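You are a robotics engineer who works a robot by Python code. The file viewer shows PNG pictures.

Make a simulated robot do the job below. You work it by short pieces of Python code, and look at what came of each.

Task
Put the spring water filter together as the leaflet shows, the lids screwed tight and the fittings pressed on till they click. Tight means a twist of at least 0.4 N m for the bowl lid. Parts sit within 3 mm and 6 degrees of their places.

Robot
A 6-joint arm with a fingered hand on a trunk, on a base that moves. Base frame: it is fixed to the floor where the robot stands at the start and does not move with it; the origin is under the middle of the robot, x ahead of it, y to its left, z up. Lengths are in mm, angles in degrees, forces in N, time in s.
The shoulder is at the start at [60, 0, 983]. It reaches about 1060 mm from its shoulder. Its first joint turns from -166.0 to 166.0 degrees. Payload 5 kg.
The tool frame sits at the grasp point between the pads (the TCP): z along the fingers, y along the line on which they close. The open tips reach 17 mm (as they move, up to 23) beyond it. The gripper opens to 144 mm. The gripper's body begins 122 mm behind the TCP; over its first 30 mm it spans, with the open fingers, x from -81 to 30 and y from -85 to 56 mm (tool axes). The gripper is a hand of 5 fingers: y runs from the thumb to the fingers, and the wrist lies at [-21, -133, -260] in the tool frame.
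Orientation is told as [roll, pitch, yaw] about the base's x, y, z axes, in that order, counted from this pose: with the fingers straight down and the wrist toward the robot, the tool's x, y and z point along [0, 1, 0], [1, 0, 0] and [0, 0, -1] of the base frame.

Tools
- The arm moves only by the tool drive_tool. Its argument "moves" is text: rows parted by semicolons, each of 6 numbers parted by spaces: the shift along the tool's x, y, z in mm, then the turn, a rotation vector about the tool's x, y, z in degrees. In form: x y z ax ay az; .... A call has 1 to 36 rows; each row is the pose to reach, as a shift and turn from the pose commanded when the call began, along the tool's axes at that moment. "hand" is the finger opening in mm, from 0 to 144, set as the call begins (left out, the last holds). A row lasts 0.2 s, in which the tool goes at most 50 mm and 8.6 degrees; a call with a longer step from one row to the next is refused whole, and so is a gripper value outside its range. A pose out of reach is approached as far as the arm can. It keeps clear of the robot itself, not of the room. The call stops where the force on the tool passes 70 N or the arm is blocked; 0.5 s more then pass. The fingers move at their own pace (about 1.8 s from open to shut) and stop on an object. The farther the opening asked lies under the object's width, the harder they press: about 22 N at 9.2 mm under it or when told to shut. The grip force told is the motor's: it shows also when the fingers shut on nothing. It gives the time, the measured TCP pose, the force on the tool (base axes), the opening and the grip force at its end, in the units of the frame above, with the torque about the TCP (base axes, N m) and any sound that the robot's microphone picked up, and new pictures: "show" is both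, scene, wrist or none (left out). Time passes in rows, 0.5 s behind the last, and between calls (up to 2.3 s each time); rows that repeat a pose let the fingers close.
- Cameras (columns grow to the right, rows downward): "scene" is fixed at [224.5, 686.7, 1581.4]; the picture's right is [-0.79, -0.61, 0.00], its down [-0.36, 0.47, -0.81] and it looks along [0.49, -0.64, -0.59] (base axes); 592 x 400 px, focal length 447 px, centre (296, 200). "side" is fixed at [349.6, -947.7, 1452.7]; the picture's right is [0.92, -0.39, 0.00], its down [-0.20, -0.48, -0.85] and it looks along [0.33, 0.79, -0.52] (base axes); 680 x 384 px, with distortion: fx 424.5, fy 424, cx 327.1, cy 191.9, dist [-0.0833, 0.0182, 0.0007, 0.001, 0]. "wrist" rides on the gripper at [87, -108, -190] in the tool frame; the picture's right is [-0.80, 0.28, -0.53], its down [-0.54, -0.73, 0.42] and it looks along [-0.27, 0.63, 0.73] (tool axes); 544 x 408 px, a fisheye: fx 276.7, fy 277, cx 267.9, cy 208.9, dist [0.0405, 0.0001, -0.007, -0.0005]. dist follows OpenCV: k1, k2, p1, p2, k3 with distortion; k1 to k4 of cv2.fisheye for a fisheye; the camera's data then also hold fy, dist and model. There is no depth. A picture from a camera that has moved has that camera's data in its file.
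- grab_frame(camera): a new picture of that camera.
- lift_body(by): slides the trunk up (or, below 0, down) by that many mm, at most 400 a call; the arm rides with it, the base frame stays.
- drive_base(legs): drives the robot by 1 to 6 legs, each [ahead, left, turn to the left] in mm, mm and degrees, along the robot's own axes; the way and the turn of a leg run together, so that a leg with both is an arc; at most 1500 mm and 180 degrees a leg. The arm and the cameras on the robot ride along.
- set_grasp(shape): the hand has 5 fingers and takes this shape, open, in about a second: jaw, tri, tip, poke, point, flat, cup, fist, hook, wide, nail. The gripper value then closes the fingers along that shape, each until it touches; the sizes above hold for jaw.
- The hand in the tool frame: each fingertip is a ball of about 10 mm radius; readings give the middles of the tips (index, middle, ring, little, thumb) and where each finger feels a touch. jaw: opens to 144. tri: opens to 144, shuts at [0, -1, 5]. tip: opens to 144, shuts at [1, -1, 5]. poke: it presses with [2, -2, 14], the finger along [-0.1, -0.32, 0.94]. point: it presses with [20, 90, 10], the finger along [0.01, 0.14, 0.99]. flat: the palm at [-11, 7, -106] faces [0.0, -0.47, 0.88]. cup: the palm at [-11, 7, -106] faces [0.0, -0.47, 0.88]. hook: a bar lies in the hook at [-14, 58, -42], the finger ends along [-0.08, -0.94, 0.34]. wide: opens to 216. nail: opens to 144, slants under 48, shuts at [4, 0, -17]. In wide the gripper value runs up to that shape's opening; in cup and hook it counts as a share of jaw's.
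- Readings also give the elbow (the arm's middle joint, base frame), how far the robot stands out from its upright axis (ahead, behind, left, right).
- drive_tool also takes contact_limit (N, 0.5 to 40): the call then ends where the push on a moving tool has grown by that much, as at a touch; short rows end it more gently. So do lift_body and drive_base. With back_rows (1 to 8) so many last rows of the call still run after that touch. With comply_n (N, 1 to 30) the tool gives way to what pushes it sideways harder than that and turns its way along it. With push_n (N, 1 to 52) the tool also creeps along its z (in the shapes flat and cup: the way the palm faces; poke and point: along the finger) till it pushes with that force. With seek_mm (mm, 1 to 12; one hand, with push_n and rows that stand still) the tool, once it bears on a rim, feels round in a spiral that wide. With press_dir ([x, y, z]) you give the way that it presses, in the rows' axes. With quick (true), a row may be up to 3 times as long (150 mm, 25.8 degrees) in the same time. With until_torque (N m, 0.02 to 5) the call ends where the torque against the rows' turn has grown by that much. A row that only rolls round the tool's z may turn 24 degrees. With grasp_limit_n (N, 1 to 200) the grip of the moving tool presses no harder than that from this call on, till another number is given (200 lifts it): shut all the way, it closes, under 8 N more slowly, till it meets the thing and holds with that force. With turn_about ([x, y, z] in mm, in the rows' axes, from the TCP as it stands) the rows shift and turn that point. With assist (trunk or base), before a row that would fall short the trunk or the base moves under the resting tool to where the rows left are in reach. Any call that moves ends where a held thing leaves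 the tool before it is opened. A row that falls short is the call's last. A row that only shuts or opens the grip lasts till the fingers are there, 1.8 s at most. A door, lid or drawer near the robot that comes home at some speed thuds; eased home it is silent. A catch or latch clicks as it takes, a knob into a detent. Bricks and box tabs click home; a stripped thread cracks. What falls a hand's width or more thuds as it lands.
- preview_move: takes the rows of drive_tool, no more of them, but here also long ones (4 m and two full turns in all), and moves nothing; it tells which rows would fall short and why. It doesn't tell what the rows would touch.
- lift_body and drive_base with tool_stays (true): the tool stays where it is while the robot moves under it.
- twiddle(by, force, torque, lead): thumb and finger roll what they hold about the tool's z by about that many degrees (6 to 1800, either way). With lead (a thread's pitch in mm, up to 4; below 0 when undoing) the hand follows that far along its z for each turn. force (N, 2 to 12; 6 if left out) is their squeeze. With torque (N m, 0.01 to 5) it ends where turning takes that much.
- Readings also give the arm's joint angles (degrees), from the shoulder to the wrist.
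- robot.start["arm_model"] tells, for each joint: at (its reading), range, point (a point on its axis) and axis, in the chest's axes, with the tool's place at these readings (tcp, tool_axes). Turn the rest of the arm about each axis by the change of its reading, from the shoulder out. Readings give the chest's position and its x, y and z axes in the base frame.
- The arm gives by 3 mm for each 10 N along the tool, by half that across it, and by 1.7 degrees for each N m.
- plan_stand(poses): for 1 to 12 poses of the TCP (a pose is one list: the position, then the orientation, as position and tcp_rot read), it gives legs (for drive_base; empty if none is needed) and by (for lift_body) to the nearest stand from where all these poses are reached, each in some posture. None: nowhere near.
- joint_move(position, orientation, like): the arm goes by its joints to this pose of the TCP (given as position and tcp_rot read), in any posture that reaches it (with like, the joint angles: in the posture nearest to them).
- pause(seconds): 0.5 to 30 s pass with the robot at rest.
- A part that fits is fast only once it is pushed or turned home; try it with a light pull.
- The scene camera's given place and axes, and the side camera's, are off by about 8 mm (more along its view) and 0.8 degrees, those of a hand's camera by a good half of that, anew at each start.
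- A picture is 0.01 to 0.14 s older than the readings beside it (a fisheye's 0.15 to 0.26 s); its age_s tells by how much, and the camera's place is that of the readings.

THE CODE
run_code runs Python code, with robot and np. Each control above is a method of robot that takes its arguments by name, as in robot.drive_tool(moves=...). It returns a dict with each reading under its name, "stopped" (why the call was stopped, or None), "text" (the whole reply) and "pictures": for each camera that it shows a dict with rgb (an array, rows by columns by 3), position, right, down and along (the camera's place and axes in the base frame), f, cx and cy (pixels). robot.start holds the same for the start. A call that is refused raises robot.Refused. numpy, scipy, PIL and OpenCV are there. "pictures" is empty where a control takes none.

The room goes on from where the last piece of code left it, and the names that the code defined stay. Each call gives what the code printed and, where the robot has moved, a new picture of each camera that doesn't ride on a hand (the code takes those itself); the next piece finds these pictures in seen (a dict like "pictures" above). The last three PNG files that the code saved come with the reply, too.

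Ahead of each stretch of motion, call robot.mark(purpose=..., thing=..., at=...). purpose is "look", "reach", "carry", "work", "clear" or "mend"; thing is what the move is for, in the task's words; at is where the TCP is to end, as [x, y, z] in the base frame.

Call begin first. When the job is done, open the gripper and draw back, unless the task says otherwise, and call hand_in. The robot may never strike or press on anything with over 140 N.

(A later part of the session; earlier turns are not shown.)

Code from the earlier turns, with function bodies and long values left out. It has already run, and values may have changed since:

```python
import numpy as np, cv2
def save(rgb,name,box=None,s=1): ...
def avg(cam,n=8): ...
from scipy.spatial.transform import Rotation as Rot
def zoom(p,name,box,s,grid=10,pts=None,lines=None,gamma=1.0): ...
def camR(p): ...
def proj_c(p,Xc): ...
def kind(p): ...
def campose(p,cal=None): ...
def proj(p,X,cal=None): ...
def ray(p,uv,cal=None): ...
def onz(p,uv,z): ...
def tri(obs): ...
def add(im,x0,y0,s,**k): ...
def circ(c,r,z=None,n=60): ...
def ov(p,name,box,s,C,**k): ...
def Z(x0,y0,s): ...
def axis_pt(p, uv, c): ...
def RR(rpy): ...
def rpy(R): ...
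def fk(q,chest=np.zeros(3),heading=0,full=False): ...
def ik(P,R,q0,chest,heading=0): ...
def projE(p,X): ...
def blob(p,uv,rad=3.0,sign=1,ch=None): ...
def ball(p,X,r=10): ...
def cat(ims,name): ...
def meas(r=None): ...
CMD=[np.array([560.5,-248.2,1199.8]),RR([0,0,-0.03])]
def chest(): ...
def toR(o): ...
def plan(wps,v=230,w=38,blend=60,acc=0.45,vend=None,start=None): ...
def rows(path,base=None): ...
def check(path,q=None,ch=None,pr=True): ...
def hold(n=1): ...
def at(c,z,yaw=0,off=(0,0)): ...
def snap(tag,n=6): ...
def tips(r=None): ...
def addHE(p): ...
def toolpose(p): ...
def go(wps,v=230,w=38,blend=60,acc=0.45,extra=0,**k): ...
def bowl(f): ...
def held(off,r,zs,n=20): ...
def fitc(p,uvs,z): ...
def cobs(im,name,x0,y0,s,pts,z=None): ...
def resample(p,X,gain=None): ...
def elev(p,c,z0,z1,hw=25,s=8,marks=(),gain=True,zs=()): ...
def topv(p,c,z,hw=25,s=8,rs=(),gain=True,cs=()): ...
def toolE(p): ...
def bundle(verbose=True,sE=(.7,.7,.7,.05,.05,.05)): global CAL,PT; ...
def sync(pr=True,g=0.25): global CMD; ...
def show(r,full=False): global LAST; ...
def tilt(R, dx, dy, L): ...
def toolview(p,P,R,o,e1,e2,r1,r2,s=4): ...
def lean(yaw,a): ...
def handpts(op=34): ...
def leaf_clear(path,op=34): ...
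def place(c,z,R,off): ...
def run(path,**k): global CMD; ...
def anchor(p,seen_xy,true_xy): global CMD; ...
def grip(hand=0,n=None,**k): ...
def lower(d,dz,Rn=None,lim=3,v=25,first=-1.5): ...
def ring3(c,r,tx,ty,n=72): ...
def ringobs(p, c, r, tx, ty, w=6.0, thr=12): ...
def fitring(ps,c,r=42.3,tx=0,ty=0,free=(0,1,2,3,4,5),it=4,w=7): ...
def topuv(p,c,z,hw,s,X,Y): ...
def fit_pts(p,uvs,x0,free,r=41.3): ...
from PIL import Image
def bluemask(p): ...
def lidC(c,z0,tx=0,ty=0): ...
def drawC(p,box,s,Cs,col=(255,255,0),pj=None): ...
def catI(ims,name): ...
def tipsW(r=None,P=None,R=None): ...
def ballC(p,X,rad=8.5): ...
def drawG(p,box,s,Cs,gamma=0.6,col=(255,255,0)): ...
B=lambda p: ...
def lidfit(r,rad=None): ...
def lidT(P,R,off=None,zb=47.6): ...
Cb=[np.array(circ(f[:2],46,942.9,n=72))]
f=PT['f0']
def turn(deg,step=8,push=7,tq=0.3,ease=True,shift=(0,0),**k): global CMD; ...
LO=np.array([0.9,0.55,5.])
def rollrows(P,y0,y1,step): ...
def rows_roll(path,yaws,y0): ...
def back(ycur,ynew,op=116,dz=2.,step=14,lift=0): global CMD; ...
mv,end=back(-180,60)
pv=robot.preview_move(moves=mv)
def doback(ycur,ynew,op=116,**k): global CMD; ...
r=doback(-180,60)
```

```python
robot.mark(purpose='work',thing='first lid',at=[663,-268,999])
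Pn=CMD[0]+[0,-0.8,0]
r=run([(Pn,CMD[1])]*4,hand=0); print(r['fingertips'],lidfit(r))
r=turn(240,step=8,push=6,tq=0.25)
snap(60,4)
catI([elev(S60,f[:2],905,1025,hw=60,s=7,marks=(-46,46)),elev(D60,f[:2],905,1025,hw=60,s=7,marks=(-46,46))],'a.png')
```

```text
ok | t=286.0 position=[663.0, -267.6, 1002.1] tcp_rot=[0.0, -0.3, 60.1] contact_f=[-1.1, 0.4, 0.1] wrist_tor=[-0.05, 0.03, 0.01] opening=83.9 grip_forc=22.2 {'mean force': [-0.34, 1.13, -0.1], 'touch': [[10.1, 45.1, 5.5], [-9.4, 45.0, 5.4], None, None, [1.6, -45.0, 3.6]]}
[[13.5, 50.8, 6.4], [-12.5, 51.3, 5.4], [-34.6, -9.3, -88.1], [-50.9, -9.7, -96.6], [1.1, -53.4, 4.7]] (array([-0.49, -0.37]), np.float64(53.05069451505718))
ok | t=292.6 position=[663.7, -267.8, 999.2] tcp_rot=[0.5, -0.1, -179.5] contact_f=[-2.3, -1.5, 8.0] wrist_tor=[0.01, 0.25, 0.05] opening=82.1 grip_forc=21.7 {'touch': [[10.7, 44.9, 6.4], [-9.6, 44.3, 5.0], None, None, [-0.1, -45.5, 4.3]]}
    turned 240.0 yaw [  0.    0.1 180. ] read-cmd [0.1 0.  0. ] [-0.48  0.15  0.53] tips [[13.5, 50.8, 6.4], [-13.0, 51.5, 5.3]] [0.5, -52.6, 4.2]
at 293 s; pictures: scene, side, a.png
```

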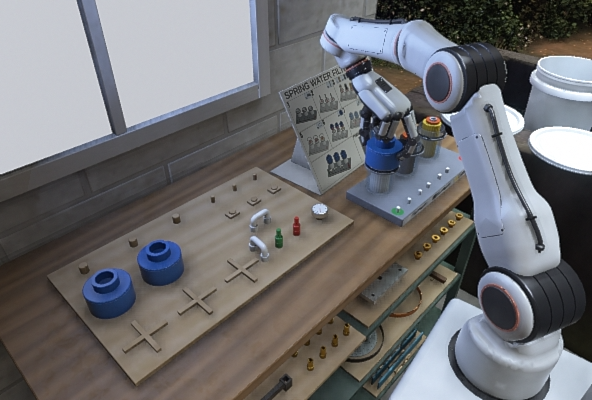

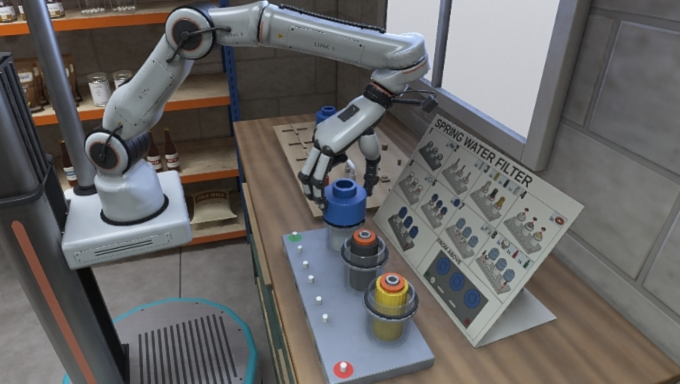

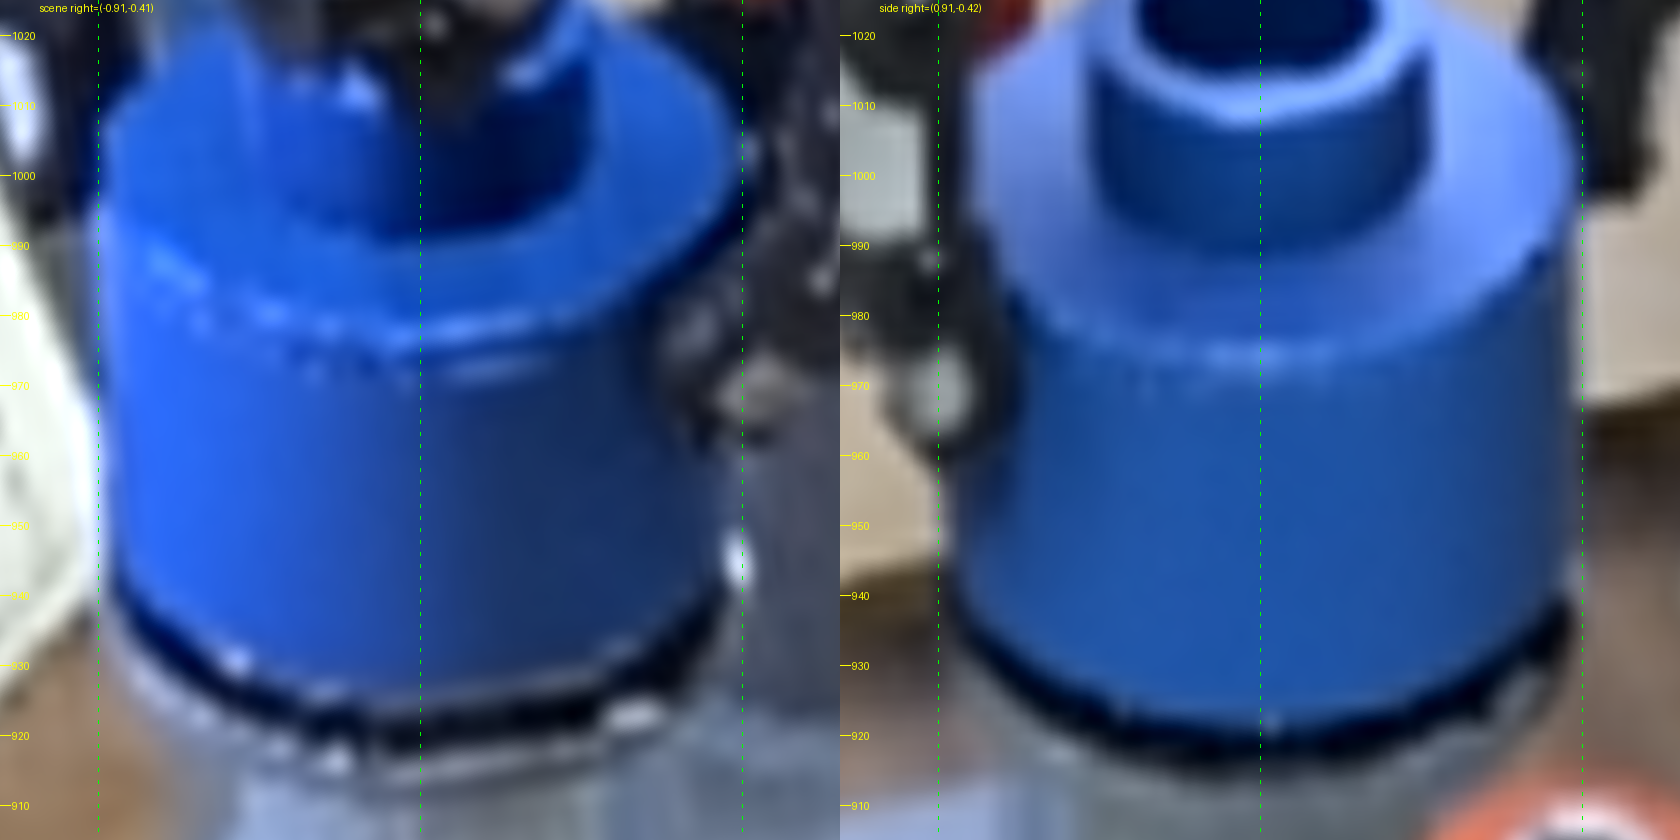

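```python
def regrip(ycur,ynew,name,axis_xy,zt,**k):
    global CMD
    robot.mark(purpose='reach',thing=name+' (new grip for the next stroke)',at=[round(axis_xy[0]),round(axis_xy[1]),round(zt)])
    r=doback(ycur,ynew,**k)
    return r
r=regrip(-180,60,'first lid',f,1000,dz=5,op=112,step=16)
W=robot.grab_frame(camera='wrist')['pictures']['wrist']; W=dict(W); W['read']=LAST; addHE(W)
catI([drawC(W59,(170,190,340,370),5,lidT(*toolpose(W59))),drawC(W,(170,190,340,370),5,lidT(*toolpose(W))+Cb)],'c.png')
```

```text
ok | t=298.9 position=[663.3, -270.7, 1001.1] tcp_rot=[-0.3, -0.1, 60.2] contact_f=[0.0, -1.0, -1.2] wrist_tor=[0.06, 0.02, -0.01] opening=113.5 grip_forc=0.0 {}
    cmd [ 663.5 -269.7 1001.1] [ 0.02  0.05 59.97] | cam-cmd [ 0.6 -0.3 -0.8] [ 0.1  -0.44  0.15] read-cmd [-0.2 -1.   0. ]
at 299 s; pictures: scene, side, c.png
```

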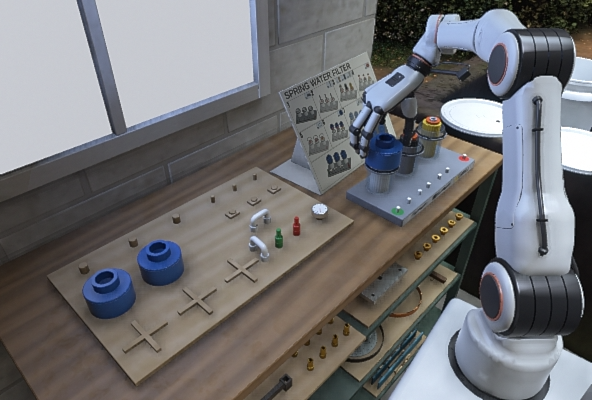

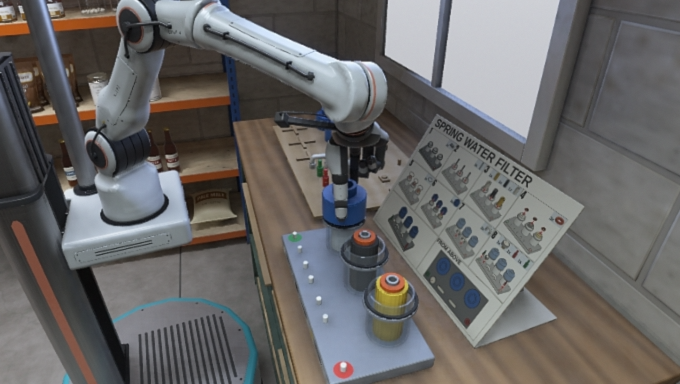

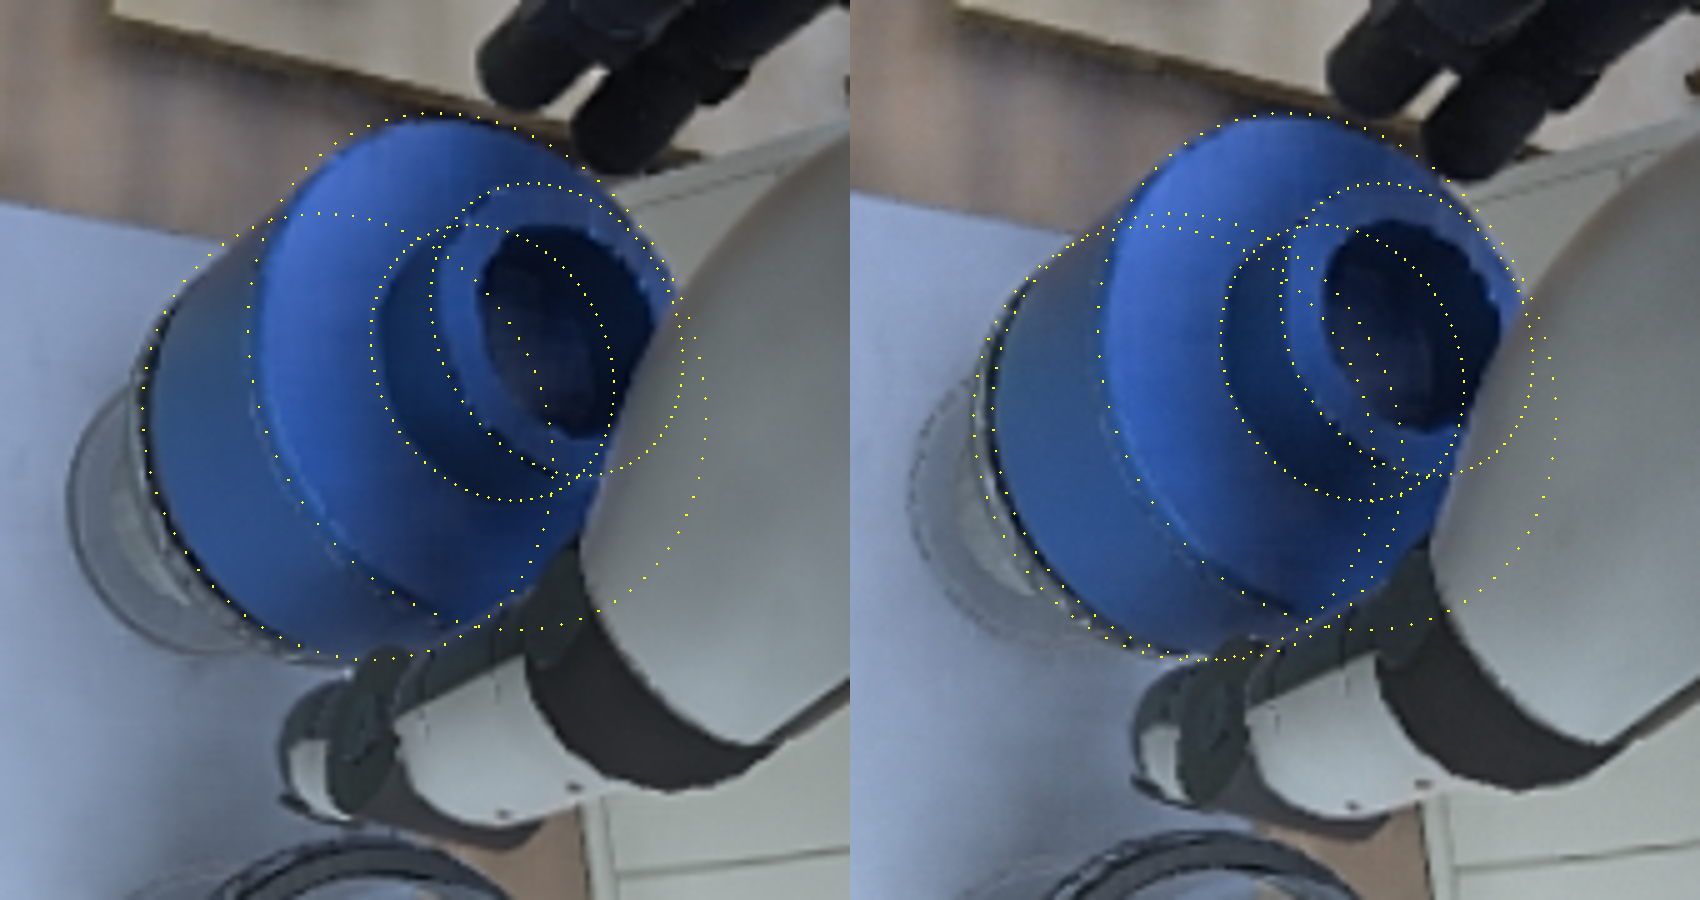

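```python
robot.mark(purpose='work',thing='first lid',at=[663,-268,997])
CMD[1]=Rot.from_rotvec(np.radians([0.05,-0.25,0])).as_matrix()@CMD[1]
r=run([(CMD[0]+[0,0.3,0],lean(60,0))]*4,hand=0); print(r['fingertips'],lidfit(r))
LO=np.array([0.5,0.6,5.])
r=turn(240,step=8,push=5,tq=0.25)
snap(61,4)
catI([elev(S61,f[:2],905,1025,hw=60,s=7,marks=(-46,46)),elev(D61,f[:2],905,1025,hw=60,s=7,marks=(-46,46))],'a.png')
```

```text
ok | t=300.2 position=[663.8, -268.5, 999.7] tcp_rot=[-0.1, -0.1, 60.0] contact_f=[1.6, 1.5, -0.5] wrist_tor=[0.05, 0.01, -0.02] opening=87.5 grip_forc=7.2 {'mean force': [0.06, 0.39, -0.12], 'touch': [[10.9, 43.7, 5.7], [-9.6, 43.2, 6.0], None, None, [0.6, -45.8, 4.4]]}
[[12.8, 52.3, 5.9], [-11.8, 52.5, 6.6], [-36.3, -10.0, -78.6], [-50.7, -11.2, -88.4], [-0.2, -56.3, 3.6]] (array([ 0.06, -1.25]), np.float64(55.04713938190013))
ok | t=306.8 position=[662.5, -268.4, 997.6] tcp_rot=[0.2, -0.2, -180.0] contact_f=[-4.7, 1.5, 4.8] wrist_tor=[-0.02, 0.2, 0.09] opening=81.1 grip_forc=22.2 {'touch': [[11.2, 44.1, 6.4], [-10.6, 43.8, 5.8], None, None, [0.0, -44.8, 4.1]]}
    turned 240.0 yaw [   0.    0. -180.] read-cmd [-1.5 -0.3  0. ] [-0.2  0.2  0. ] tips [[12.5, 50.9, 6.4], [-13.5, 50.6, 6.0]] [-0.6, -53.1, 3.9]
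at 307 s; pictures: scene, side, a.png
```

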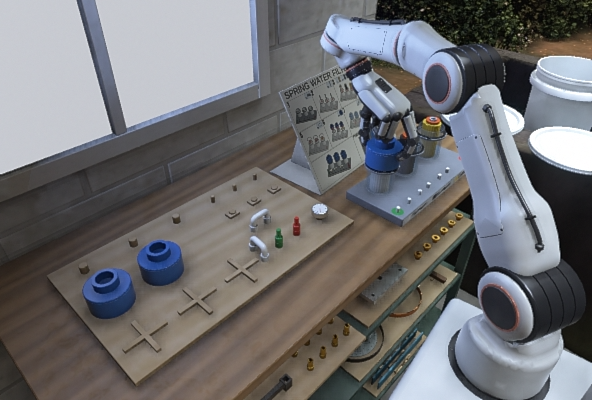

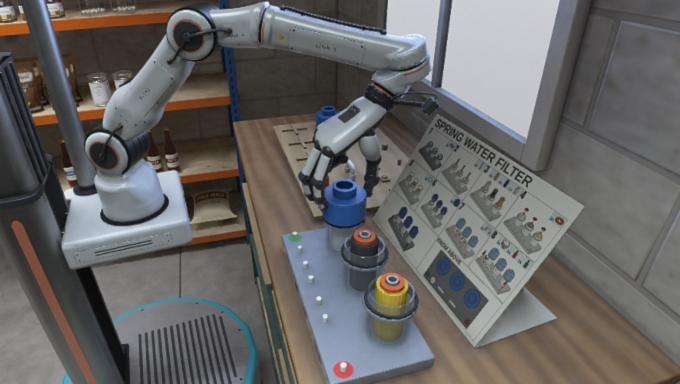

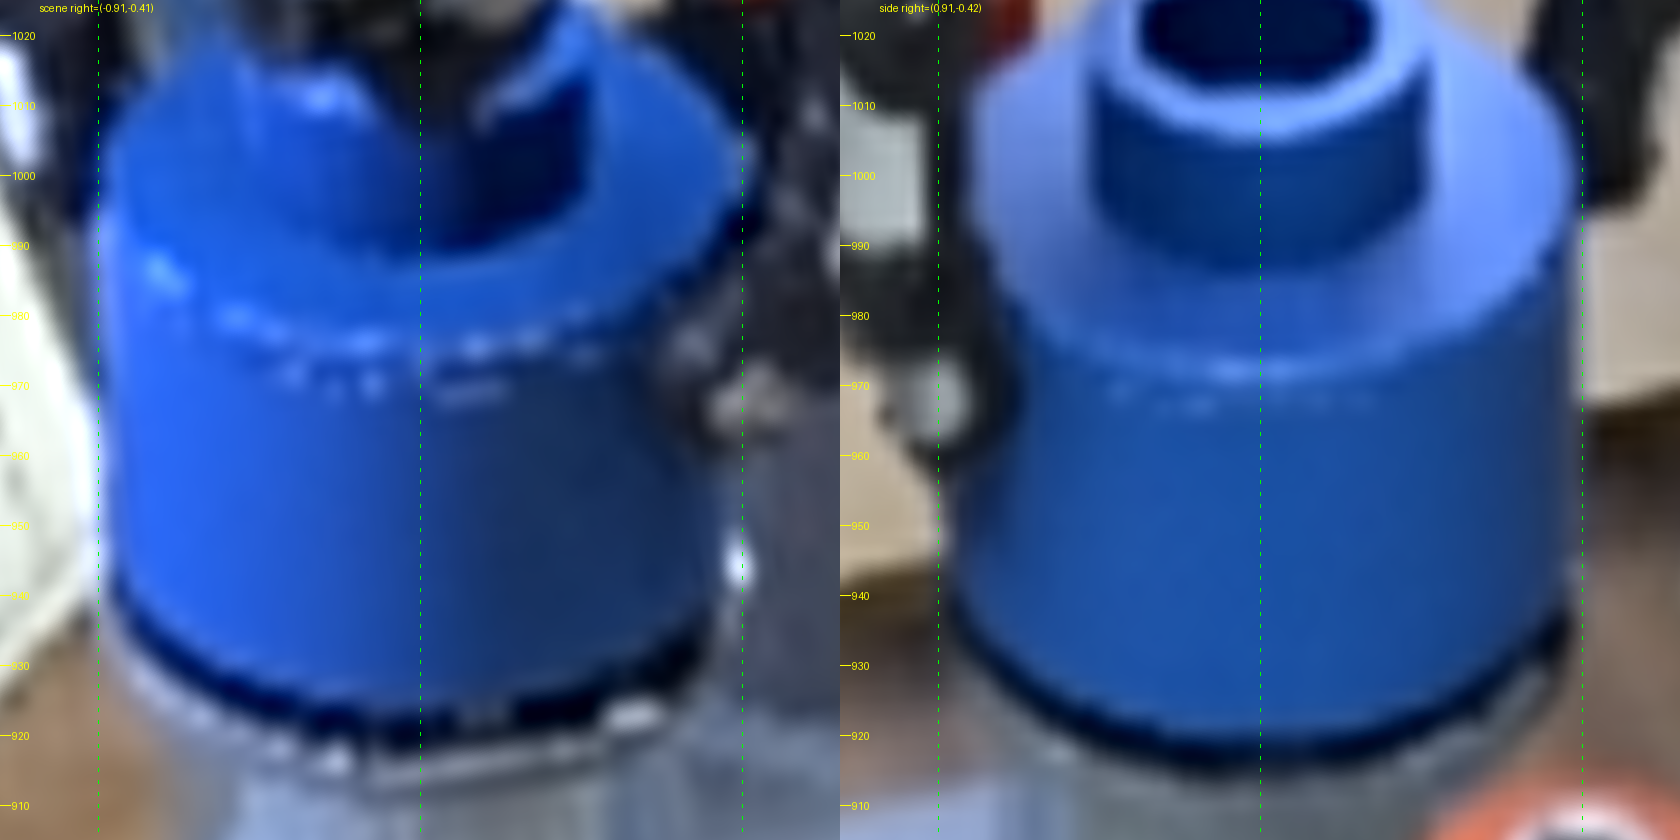

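```python
r=regrip(-180,60,'first lid',f,998,dz=3.5,op=110,step=16)
robot.mark(purpose='work',thing='first lid',at=[663,-268,996])
r=run(hold(3),hand=0); print(r['fingertips'],lidfit(r))
r=turn(240,step=7,push=5,tq=0.22)
snap(62,4)
catI([elev(S62,f[:2],905,1025,hw=60,s=7,marks=(-46,46)),elev(D62,f[:2],905,1025,hw=60,s=7,marks=(-46,46))],'a.png')
```

```text
ok | t=313.1 position=[663.8, -268.6, 997.0] tcp_rot=[-0.2, 0.0, 60.1] contact_f=[0.5, -0.1, 0.4] wrist_tor=[-0.03, 0.03, 0.0] opening=110.2 grip_forc=0.1 {}
    cmd [ 663.5 -269.4  997. ] [ 0.  0. 60.] | cam-cmd [-0.1 -0.1  0.4] [-0.07 -0.16  0.06] read-cmd [0.3 0.8 0. ]
ok | t=315.2 position=[663.5, -269.0, 996.9] tcp_rot=[0.0, 0.1, 60.0] contact_f=[-0.6, -0.3, -0.1] wrist_tor=[-0.04, 0.05, 0.01] opening=82.6 grip_forc=22.1 {'mean force': [-0.03, 0.03, -0.03], 'touch': [[10.5, 44.2, 6.0], [-10.8, 43.7, 5.7], None, None, [-0.3, -46.5, 4.0]]}
[[13.1, 50.9, 6.0], [-12.0, 51.0, 6.0], [-34.6, -8.6, -89.6], [-52.1, -8.0, -98.1], [0.0, -54.2, 3.6]] (array([ 0.34, -0.88]), np.float64(53.32470197020933))
ok | t=322.8 position=[663.8, -267.4, 994.3] tcp_rot=[0.2, 0.0, -179.5] contact_f=[-4.0, 1.8, 6.6] wrist_tor=[0.04, 0.23, 0.06] opening=82.0 grip_forc=21.3 {'touch': [[10.3, 44.4, 6.5], [-10.9, 44.4, 6.8], None, None, [-0.3, -44.6, 4.0]]}
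    turned 240.0 yaw [   0.    0. -180.] read-cmd [-0.2  0.7  0. ] [-0.2 -0.   0.5] tips [[11.9, 52.2, 6.3], [-12.3, 52.4, 6.2]] [0.2, -52.8, 4.0]
at 323 s; pictures: scene, side, a.png
```

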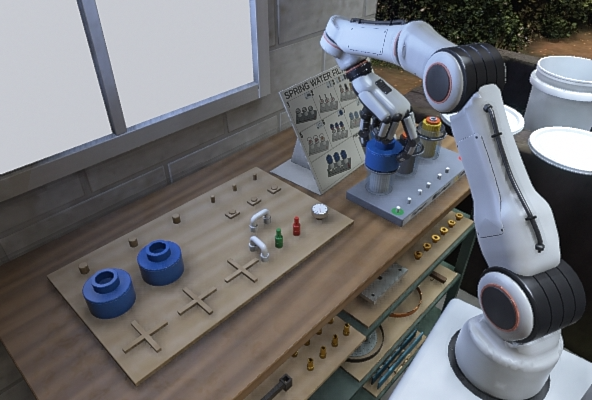

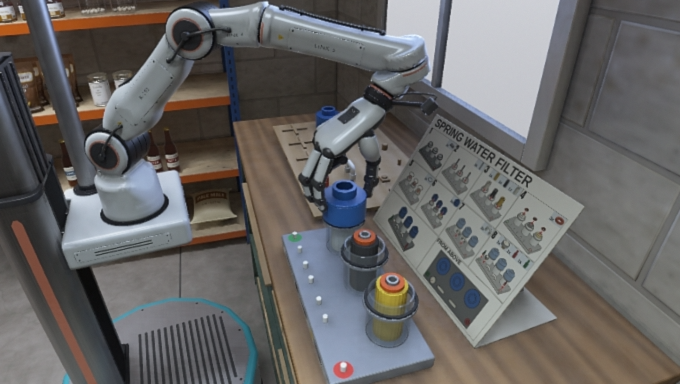

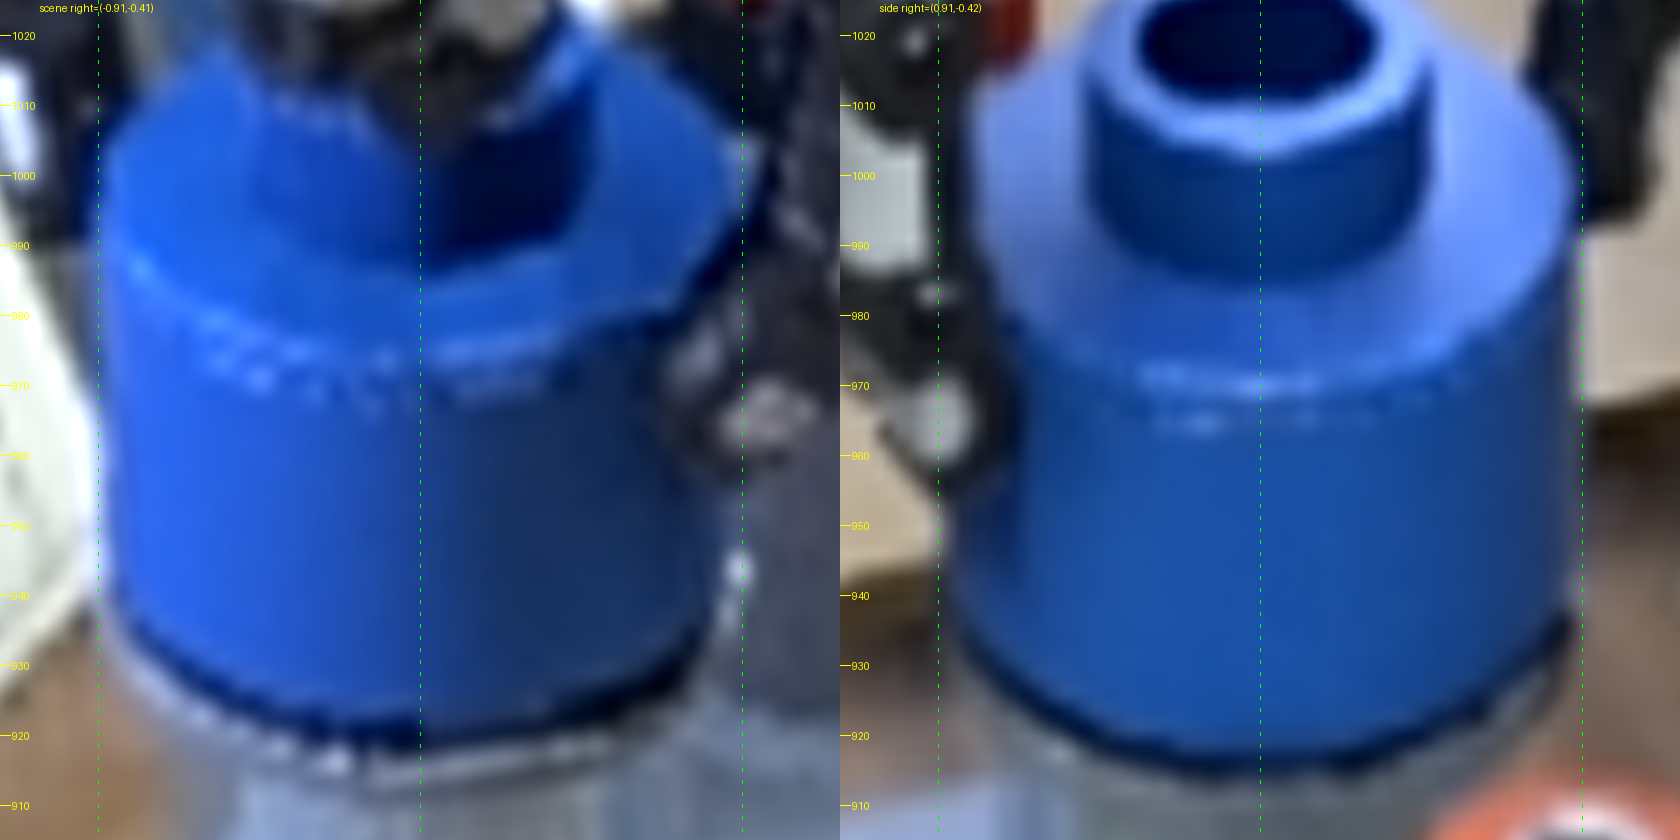

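```python
r=regrip(-180,60,'first lid',f,996,dz=4.5,op=110,step=16)
LO=np.array([1.0,0.1,5.])
robot.mark(purpose='work',thing='first lid',at=[663,-268,995])
r=run(hold(3),hand=0); print(r['fingertips'],lidfit(r))
r=turn(210,step=6,push=5,tq=0.22)
snap(63,4)
catI([elev(S63,f[:2],905,1025,hw=60,s=7,marks=(-46,46)),elev(D63,f[:2],905,1025,hw=60,s=7,marks=(-46,46))],'a.png')
```

```text
ok | t=329.1 position=[664.1, -268.8, 996.4] tcp_rot=[0.0, -0.3, 59.9] contact_f=[0.4, -0.5, 0.0] wrist_tor=[0.0, 0.01, -0.01] opening=111.6 grip_forc=0.1 {}
    cmd [ 663.5 -269.4  996.4] [ 0.  0. 60.] | cam-cmd [-0.4 -0.5 -0.4] [ 0.19 -0.19 -0.03] read-cmd [0.6 0.6 0. ]
ok | t=331.0 position=[664.2, -268.7, 996.4] tcp_rot=[0.2, -0.2, 59.8] contact_f=[1.4, 0.2, 0.3] wrist_tor=[-0.05, 0.02, 0.0] opening=82.8 grip_forc=22.1 {'mean force': [0.28, 0.17, -0.07], 'touch': [[11.8, 44.4, 5.6], [-10.6, 44.5, 4.8], None, None, [-0.1, -45.8, 3.1]]}
[[12.5, 51.7, 5.7], [-12.4, 50.9, 4.9], [-35.0, -9.7, -86.5], [-51.3, -9.4, -95.6], [-0.1, -53.5, 4.0]] (array([ 1.71, -0.36]), np.float64(53.168607773746416))
STOP stopped in row 26: the torque grew by the amount asked; the commanded pose is now the measured one | t=336.6 position=[661.4, -269.1, 994.4] tcp_rot=[0.6, -0.3, -80.7] contact_f=[-4.0, 0.0, 2.1] wrist_tor=[-0.06, 0.02, -0.04] opening=81.7 grip_forc=22.4 {'touch': [[10.9, 44.8, 6.4], [-10.9, 42.8, 6.2], None, None, [1.1, -45.9, 4.1]], 'stopped in row 26': 'the torque grew by the amount asked; the commanded pose is now the measured one'}
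    turned 140.7 yaw [  0.    0.  -80.7] read-cmd [-0.3 -0.3  0. ] [-0.2  -0.64 -0.  ] tips [[12.5, 51.7, 5.7], [-13.7, 49.9, 6.0]] [0.5, -53.1, 5.3]
at 337 s; pictures: scene, side, a.png
```

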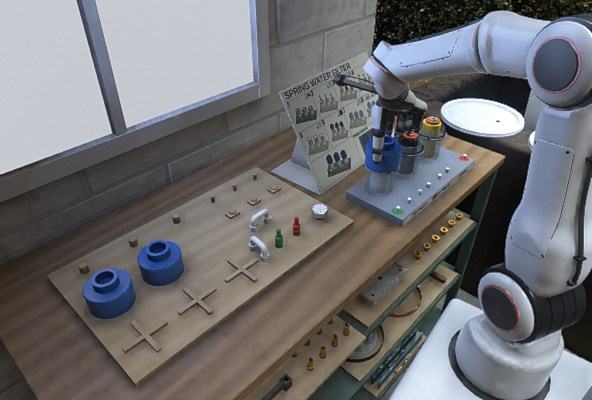

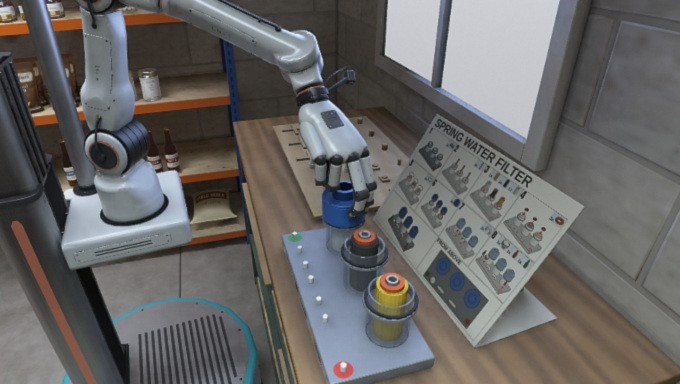

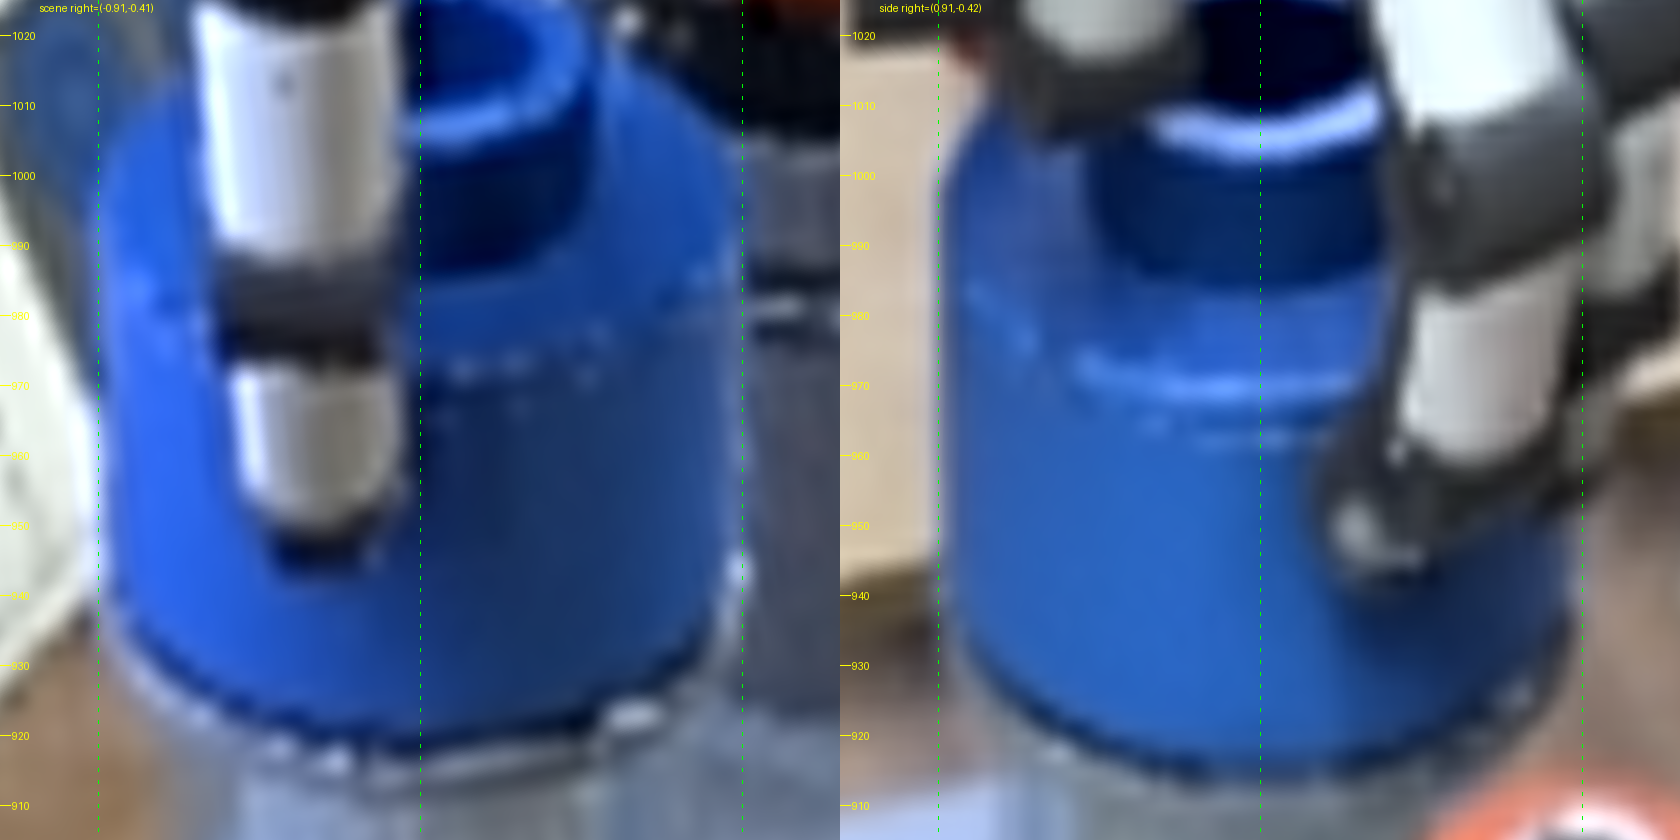

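```python
CMD=list(meas(LAST))
r=turn(8,step=1.5,push=None,tq=0.7,ease=False,shift=(-0.5,0))
```

```text
STOP stopped in row 6: the torque grew by the amount asked; the commanded pose is now the measured one | t=338.7 position=[661.6, -269.7, 994.9] tcp_rot=[0.5, -0.4, -85.1] contact_f=[-2.5, -0.3, -0.9] wrist_tor=[-0.04, 0.03, 0.5] opening=81.6 grip_forc=22.0 {'touch': [[12.0, 43.8, 5.9], [-9.7, 44.4, 6.4], None, None, [-1.4, -45.9, 4.2]], 'stopped in row 6': 'the torque grew by the amount asked; the commanded pose is now the measured one'}
    turned 4.4 yaw [  0.6  -0.3 -85.1] read-cmd [ 0.7 -0.7  0.5] [-0.11  0.09 -0.  ] tips [[11.8, 50.7, 6.1], [-12.4, 50.9, 6.3]] [-1.3, -52.8, 4.1]
at 339 s; pictures: scene, side
```

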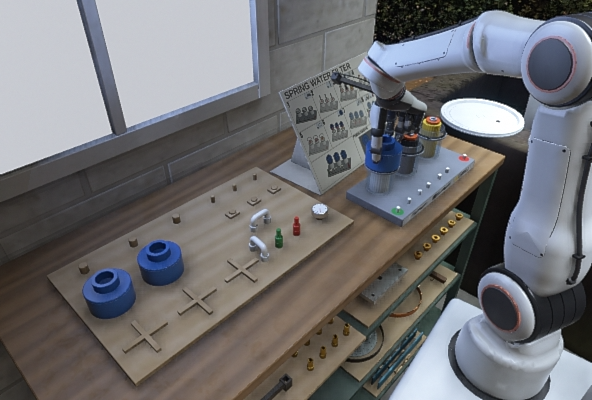

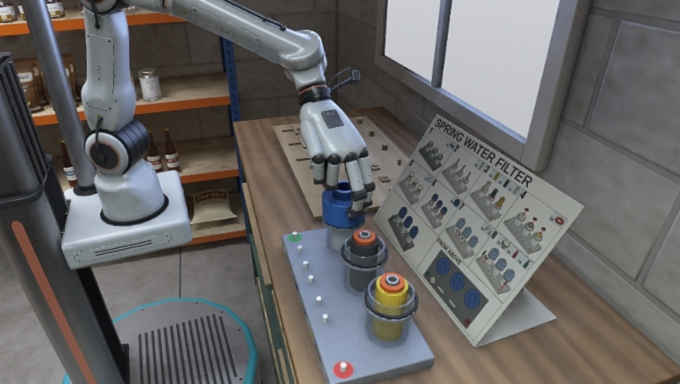

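```python
snap(64,6)
catI([topv(D64,PT[k][:2],881.7,hw=16,s=8,rs=(5,)) for k in ('s0','s1','s2','s3','s4','s5','s6')],'a.png')
catI([topv(D52,PT[k][:2],881.7,hw=16,s=8,rs=(5,)) for k in ('s0','s1','s2','s3','s4','s5','s6')],'b.png')
a=Image.open('a.png');b=Image.open('b.png');o=Image.new('RGB',(a.width,a.height*2));o.paste(a,(0,0));o.paste(b,(0,a.height));o.save('a.png')
drawC(S64,(70,225,200,330),9,lidC(PT['l1'],854.8)+lidC(PT['l2'],854.8)).save('b.png')
LO=np.array([0.6,0.3,5.])
R=lean(15,0); Pg=place(PT['l1'][:2],901,R,LO); P0=CMD[0].copy()
wps=[(P0+[0,0,62],lean(-83,0),25),((740,-60,1065),None,90),(Pg+[-10,-25,95],None,50),(Pg+[0,0,45],R,14),(Pg+[0,0,32],R)]
path=plan(wps,v=230); check(path); print(leaf_clear(path,106))
for p,Rr in path: print(p.round(0),rpy(Rr).round(0))
```

```text
rows 18 err 0.0 maxstep [4. 5. 0. 4. 7. 4. 9.] min q5 29 min q3 94 end [-16.  24.   0.  94.  -8.  29.  -6.]
[156. 169. 168. 150. 132. 113. 100. 109. 129. 164. 208. 237. 268. 305. 345. 379. 389. 389.]
[ 661. -269. 1004.] [  0.  -0. -85.]
[ 661. -269. 1034.] [  0.  -0. -84.]
[ 672. -241. 1058.] [  0.   0. -79.]
[ 687. -199. 1059.] [  0.   0. -72.]
[ 703. -158. 1061.] [  0.   0. -65.]
[ 719. -116. 1062.] [  0.   0. -58.]
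[ 735.  -75. 1061.] [  0.   0. -51.]
[ 752.  -34. 1057.] [  0.   0. -44.]
[ 769.    7. 1051.] [  0.   0. -37.]
[ 787.   47. 1042.] [  0.   0. -31.]
[ 804.   87. 1034.] [  0.   0. -24.]
[ 822.  127. 1025.] [  0.   0. -17.]
[ 839.  167. 1017.] [  0.   0. -10.]
[ 857.  207. 1008.] [ 0.  0. -3.]
[874. 246. 997.] [0. 0. 4.]
[887. 276. 970.] [ 0.  0. 11.]
[891. 287. 943.] [ 0.  0. 15.]
[892. 288. 933.] [ 0.  0. 15.]
at 339 s; pictures: a.png, b.png
```

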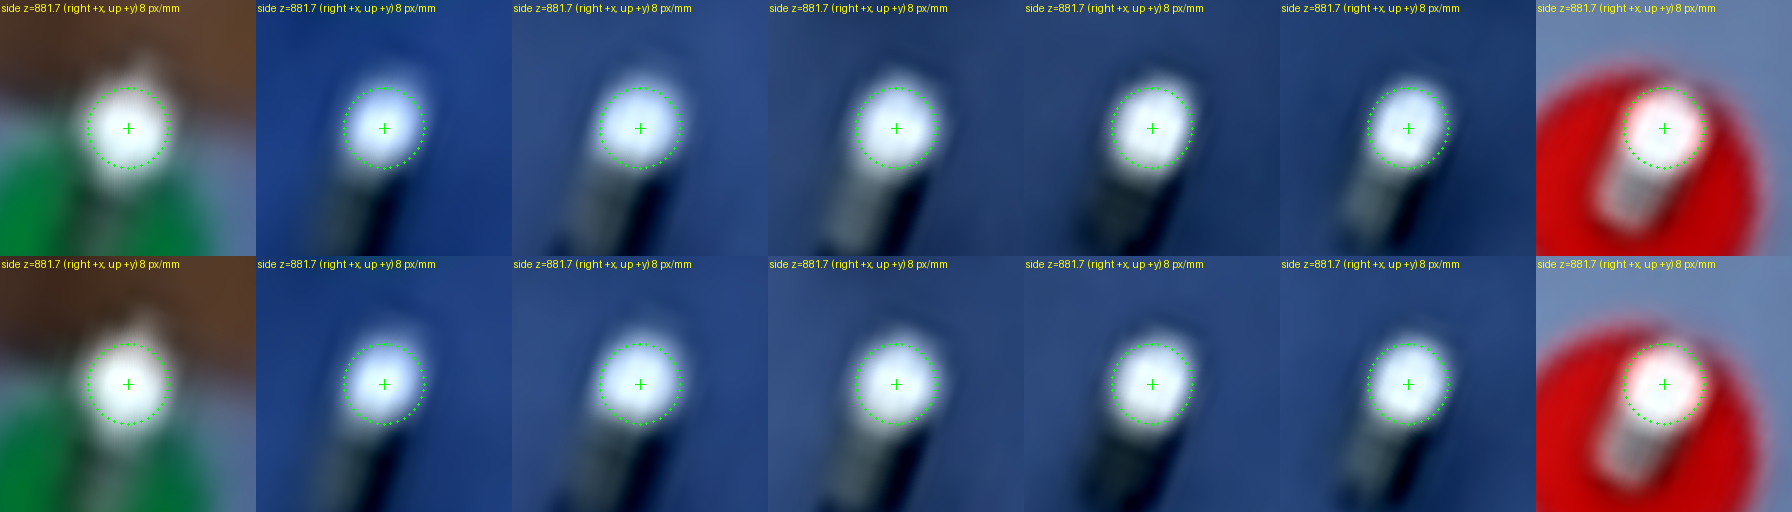

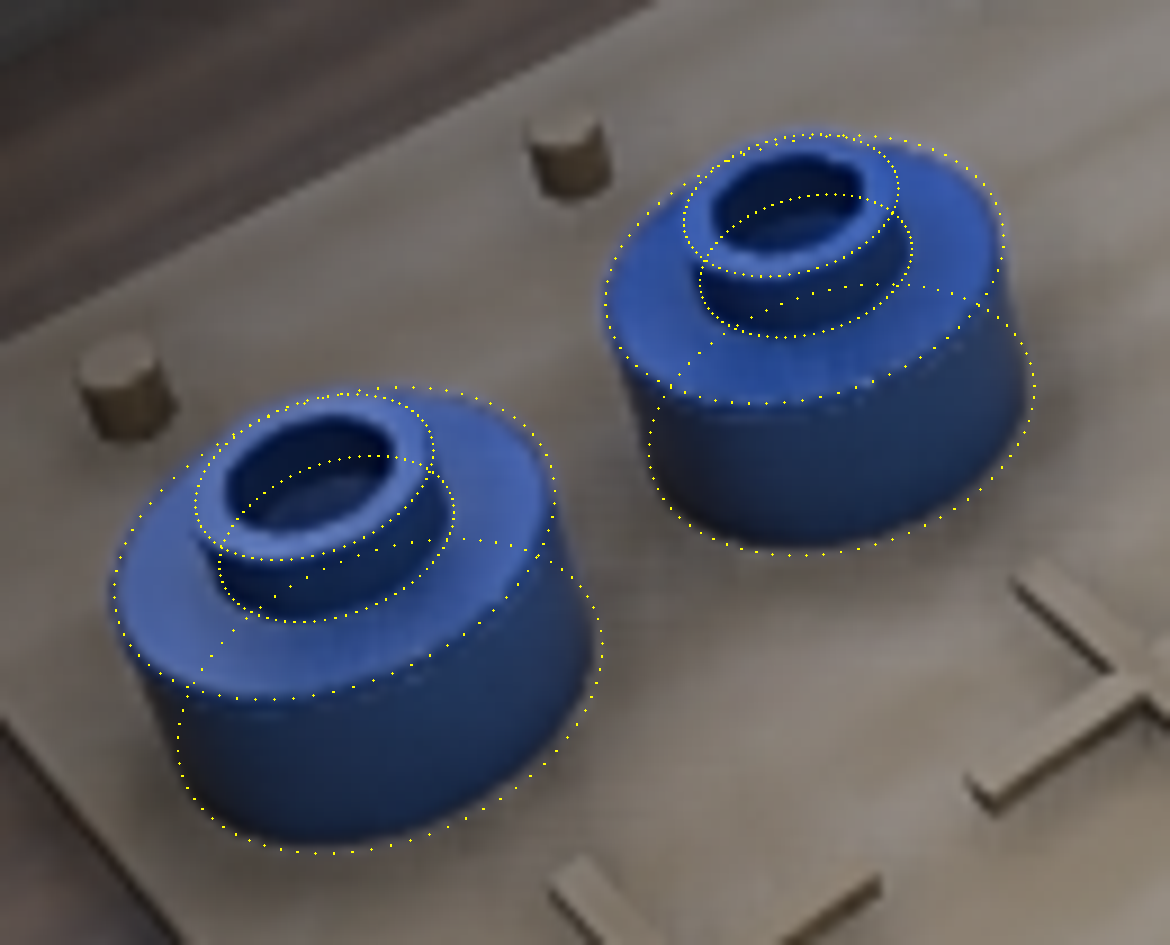

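```python
robot.mark(purpose='clear',thing='first lid',at=(P0+[0,0,60]).round(0).tolist())
r=run(hold(1),hand=106)
robot.mark(purpose='reach',thing='second lid',at=Pg.round(0).tolist())
CMD=[CMD[0],Rot.from_rotvec(0.5*Rot.from_matrix(meas()[1]@CMD[1].T).as_rotvec()).as_matrix()@CMD[1]]
wps=[(P0+[0,0,62],lean(-83,0),25),((740,-60,1065),None,90),(Pg+[-8,-20,100],None,50),(Pg+[0,0,45],R)]
r=go(wps,v=230)
snap(65,4)
catI([drawC(S65,(125,225,200,300),10,lidC(PT['l1'],854.8)),drawC(W65,(150,150,370,380),4,lidC(PT['l1'],854.8))],'a.png')
```

```text
ok | t=340.2 position=[661.4, -269.3, 995.5] tcp_rot=[0.6, -0.6, -86.1] contact_f=[0.2, 0.7, -0.2] wrist_tor=[0.02, -0.02, -0.01] opening=106.8 grip_forc=0.0 {'mean force': [-1.05, -0.52, -0.17]}
ok | t=345.0 position=[898.1, 285.4, 946.9] tcp_rot=[-0.2, 0.1, 14.3] contact_f=[-0.3, -1.7, -1.4] wrist_tor=[0.01, -0.03, 0.01] opening=106.9 grip_forc=0.1 {}
    cmd [891.8 288.3 946. ] [ 0.  0. 15.] | cam-cmd [ 8.1 -4.2  1.3] [-0.15  0.04 -0.71] read-cmd [ 6.3 -2.9  0.9]
at 345 s; pictures: scene, side, a.png
```

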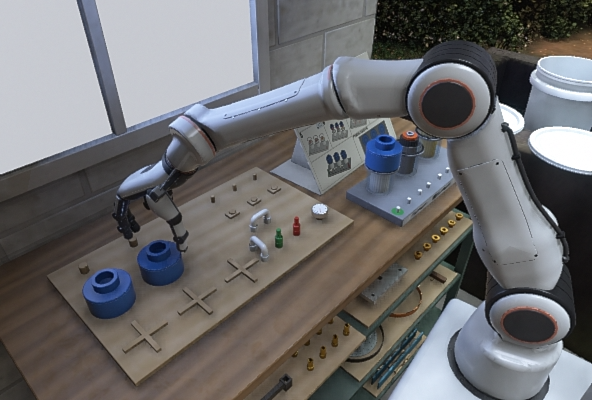

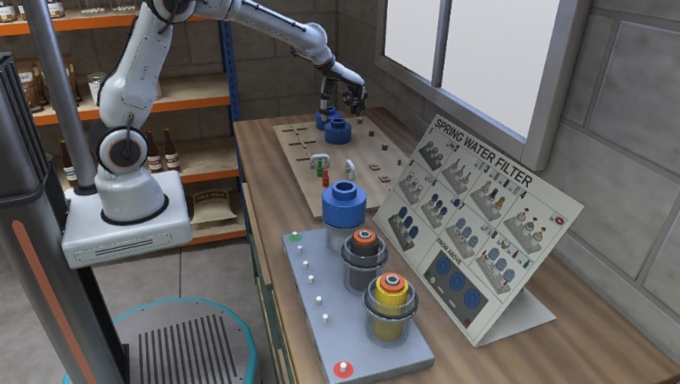

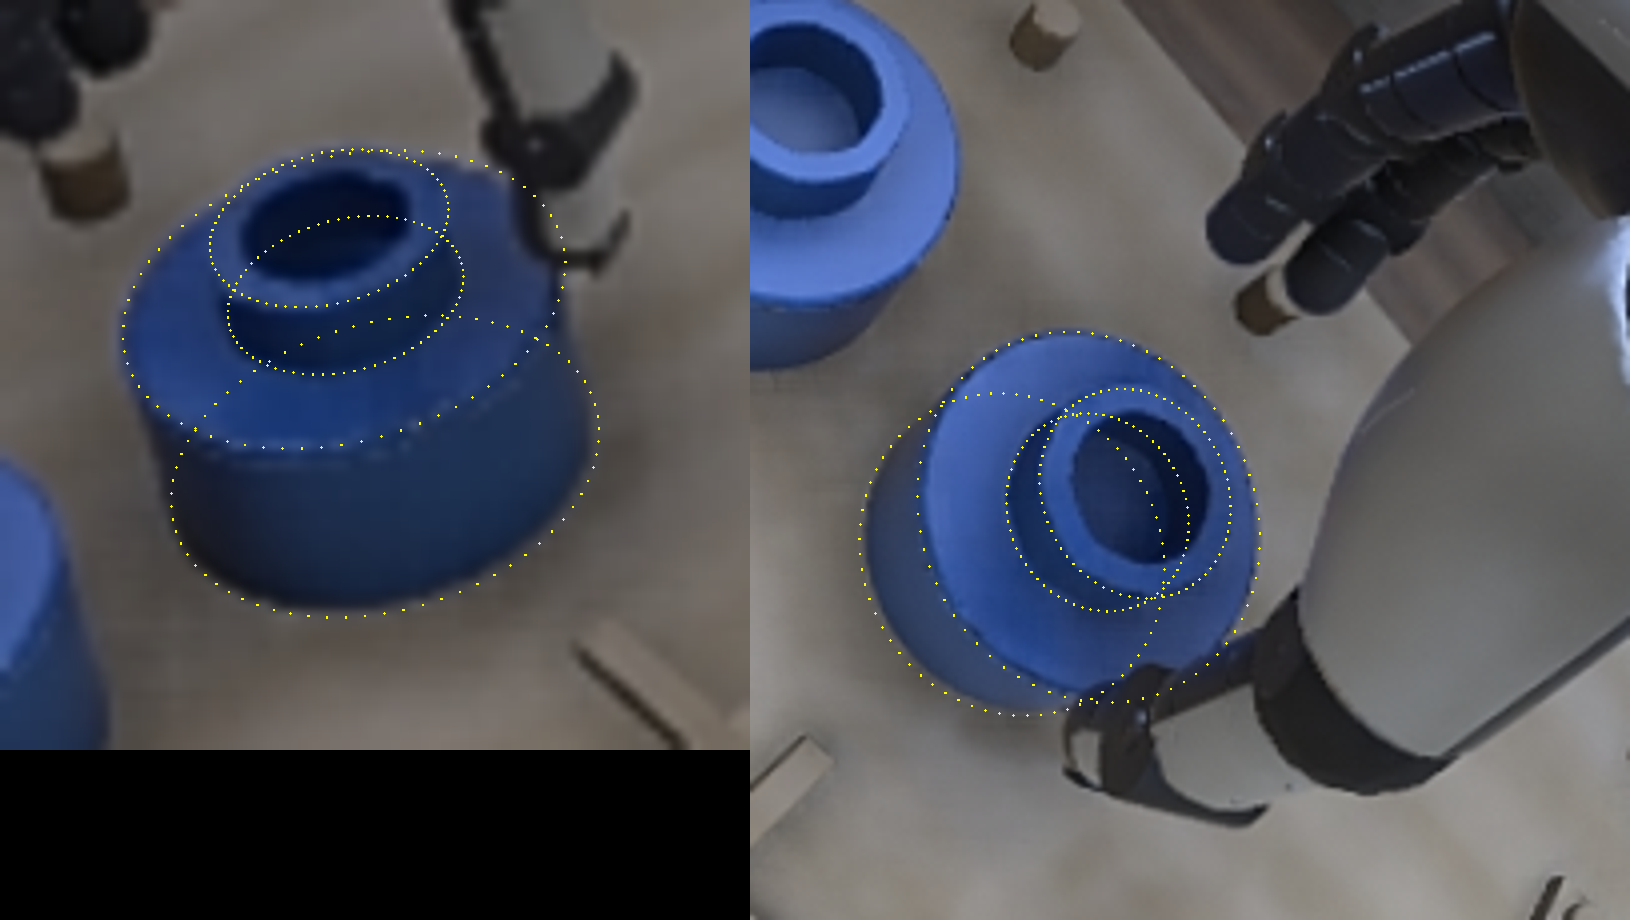

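```python
def reset(w=0.5):
    global CMD
    p=robot.grab_frame(camera='wrist')['pictures']['wrist']; p=dict(p); p['read']=LAST; addHE(p)
    P,R=toolpose(p); Pm,Rm=meas()
    CMD=[w*P+(1-w)*Pm,Rot.from_rotvec(w*Rot.from_matrix(R@Rm.T).as_rotvec()).as_matrix()@Rm]; print('    reset',CMD[0].round(1),rpy(CMD[1]).round(2))
reset(0.4)
Pg=place(PT['l1'][:2],902,R,LO)
r=go([(Pg+[0,0,30],R),(Pg,R)],v=90,blend=10)
W=dict(robot.grab_frame(camera='wrist')['pictures']['wrist']); W['read']=LAST; addHE(W)
r=grip(0,n=3); print(lidfit(r))
snap(66,3)
catI([drawC(W,(170,190,340,370),5,lidC(PT['l1'],854.8)),drawC(W66,(170,190,340,370),5,lidT(*toolpose(W66)))],'c.png')
```

```text
reset [898.8 284.9 947.1] [-0.17  0.09 14.3 ]
ok | t=346.4 position=[892.5, 289.6, 899.2] tcp_rot=[-0.1, -0.1, 15.3] contact_f=[0.9, 0.1, 0.5] wrist_tor=[-0.02, 0.01, 0.06] opening=106.9 grip_forc=0.0 {}
    cmd [891.8 288.3 902. ] [ 0.  0. 15.] | cam-cmd [ 0.5  2.2 -0.7] [ 0.07 -0.06  0.32] read-cmd [ 0.7  1.3 -2.8]
ok | t=348.1 position=[892.6, 289.7, 899.0] tcp_rot=[-0.1, -0.2, 15.3] contact_f=[-0.1, -0.3, 0.3] wrist_tor=[0.0, 0.01, -0.01] opening=82.5 grip_forc=22.0 {'mean force': [0.01, -0.14, 0.01], 'touch': [[11.4, 44.1, 5.5], [-10.6, 42.7, 4.4], None, None, [0.9, -45.8, 3.4]]}
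    tips [[13.6, 50.6, 5.8], [-12.3, 50.6, 5.7], [-35.0, -9.1, -85.8], [-50.8, -10.4, -95.5], [-0.7, -54.0, 3.9]]
(array([ 0.65, -0.91]), np.float64(53.11008596055813))
at 348 s; pictures: scene, side, c.png
```

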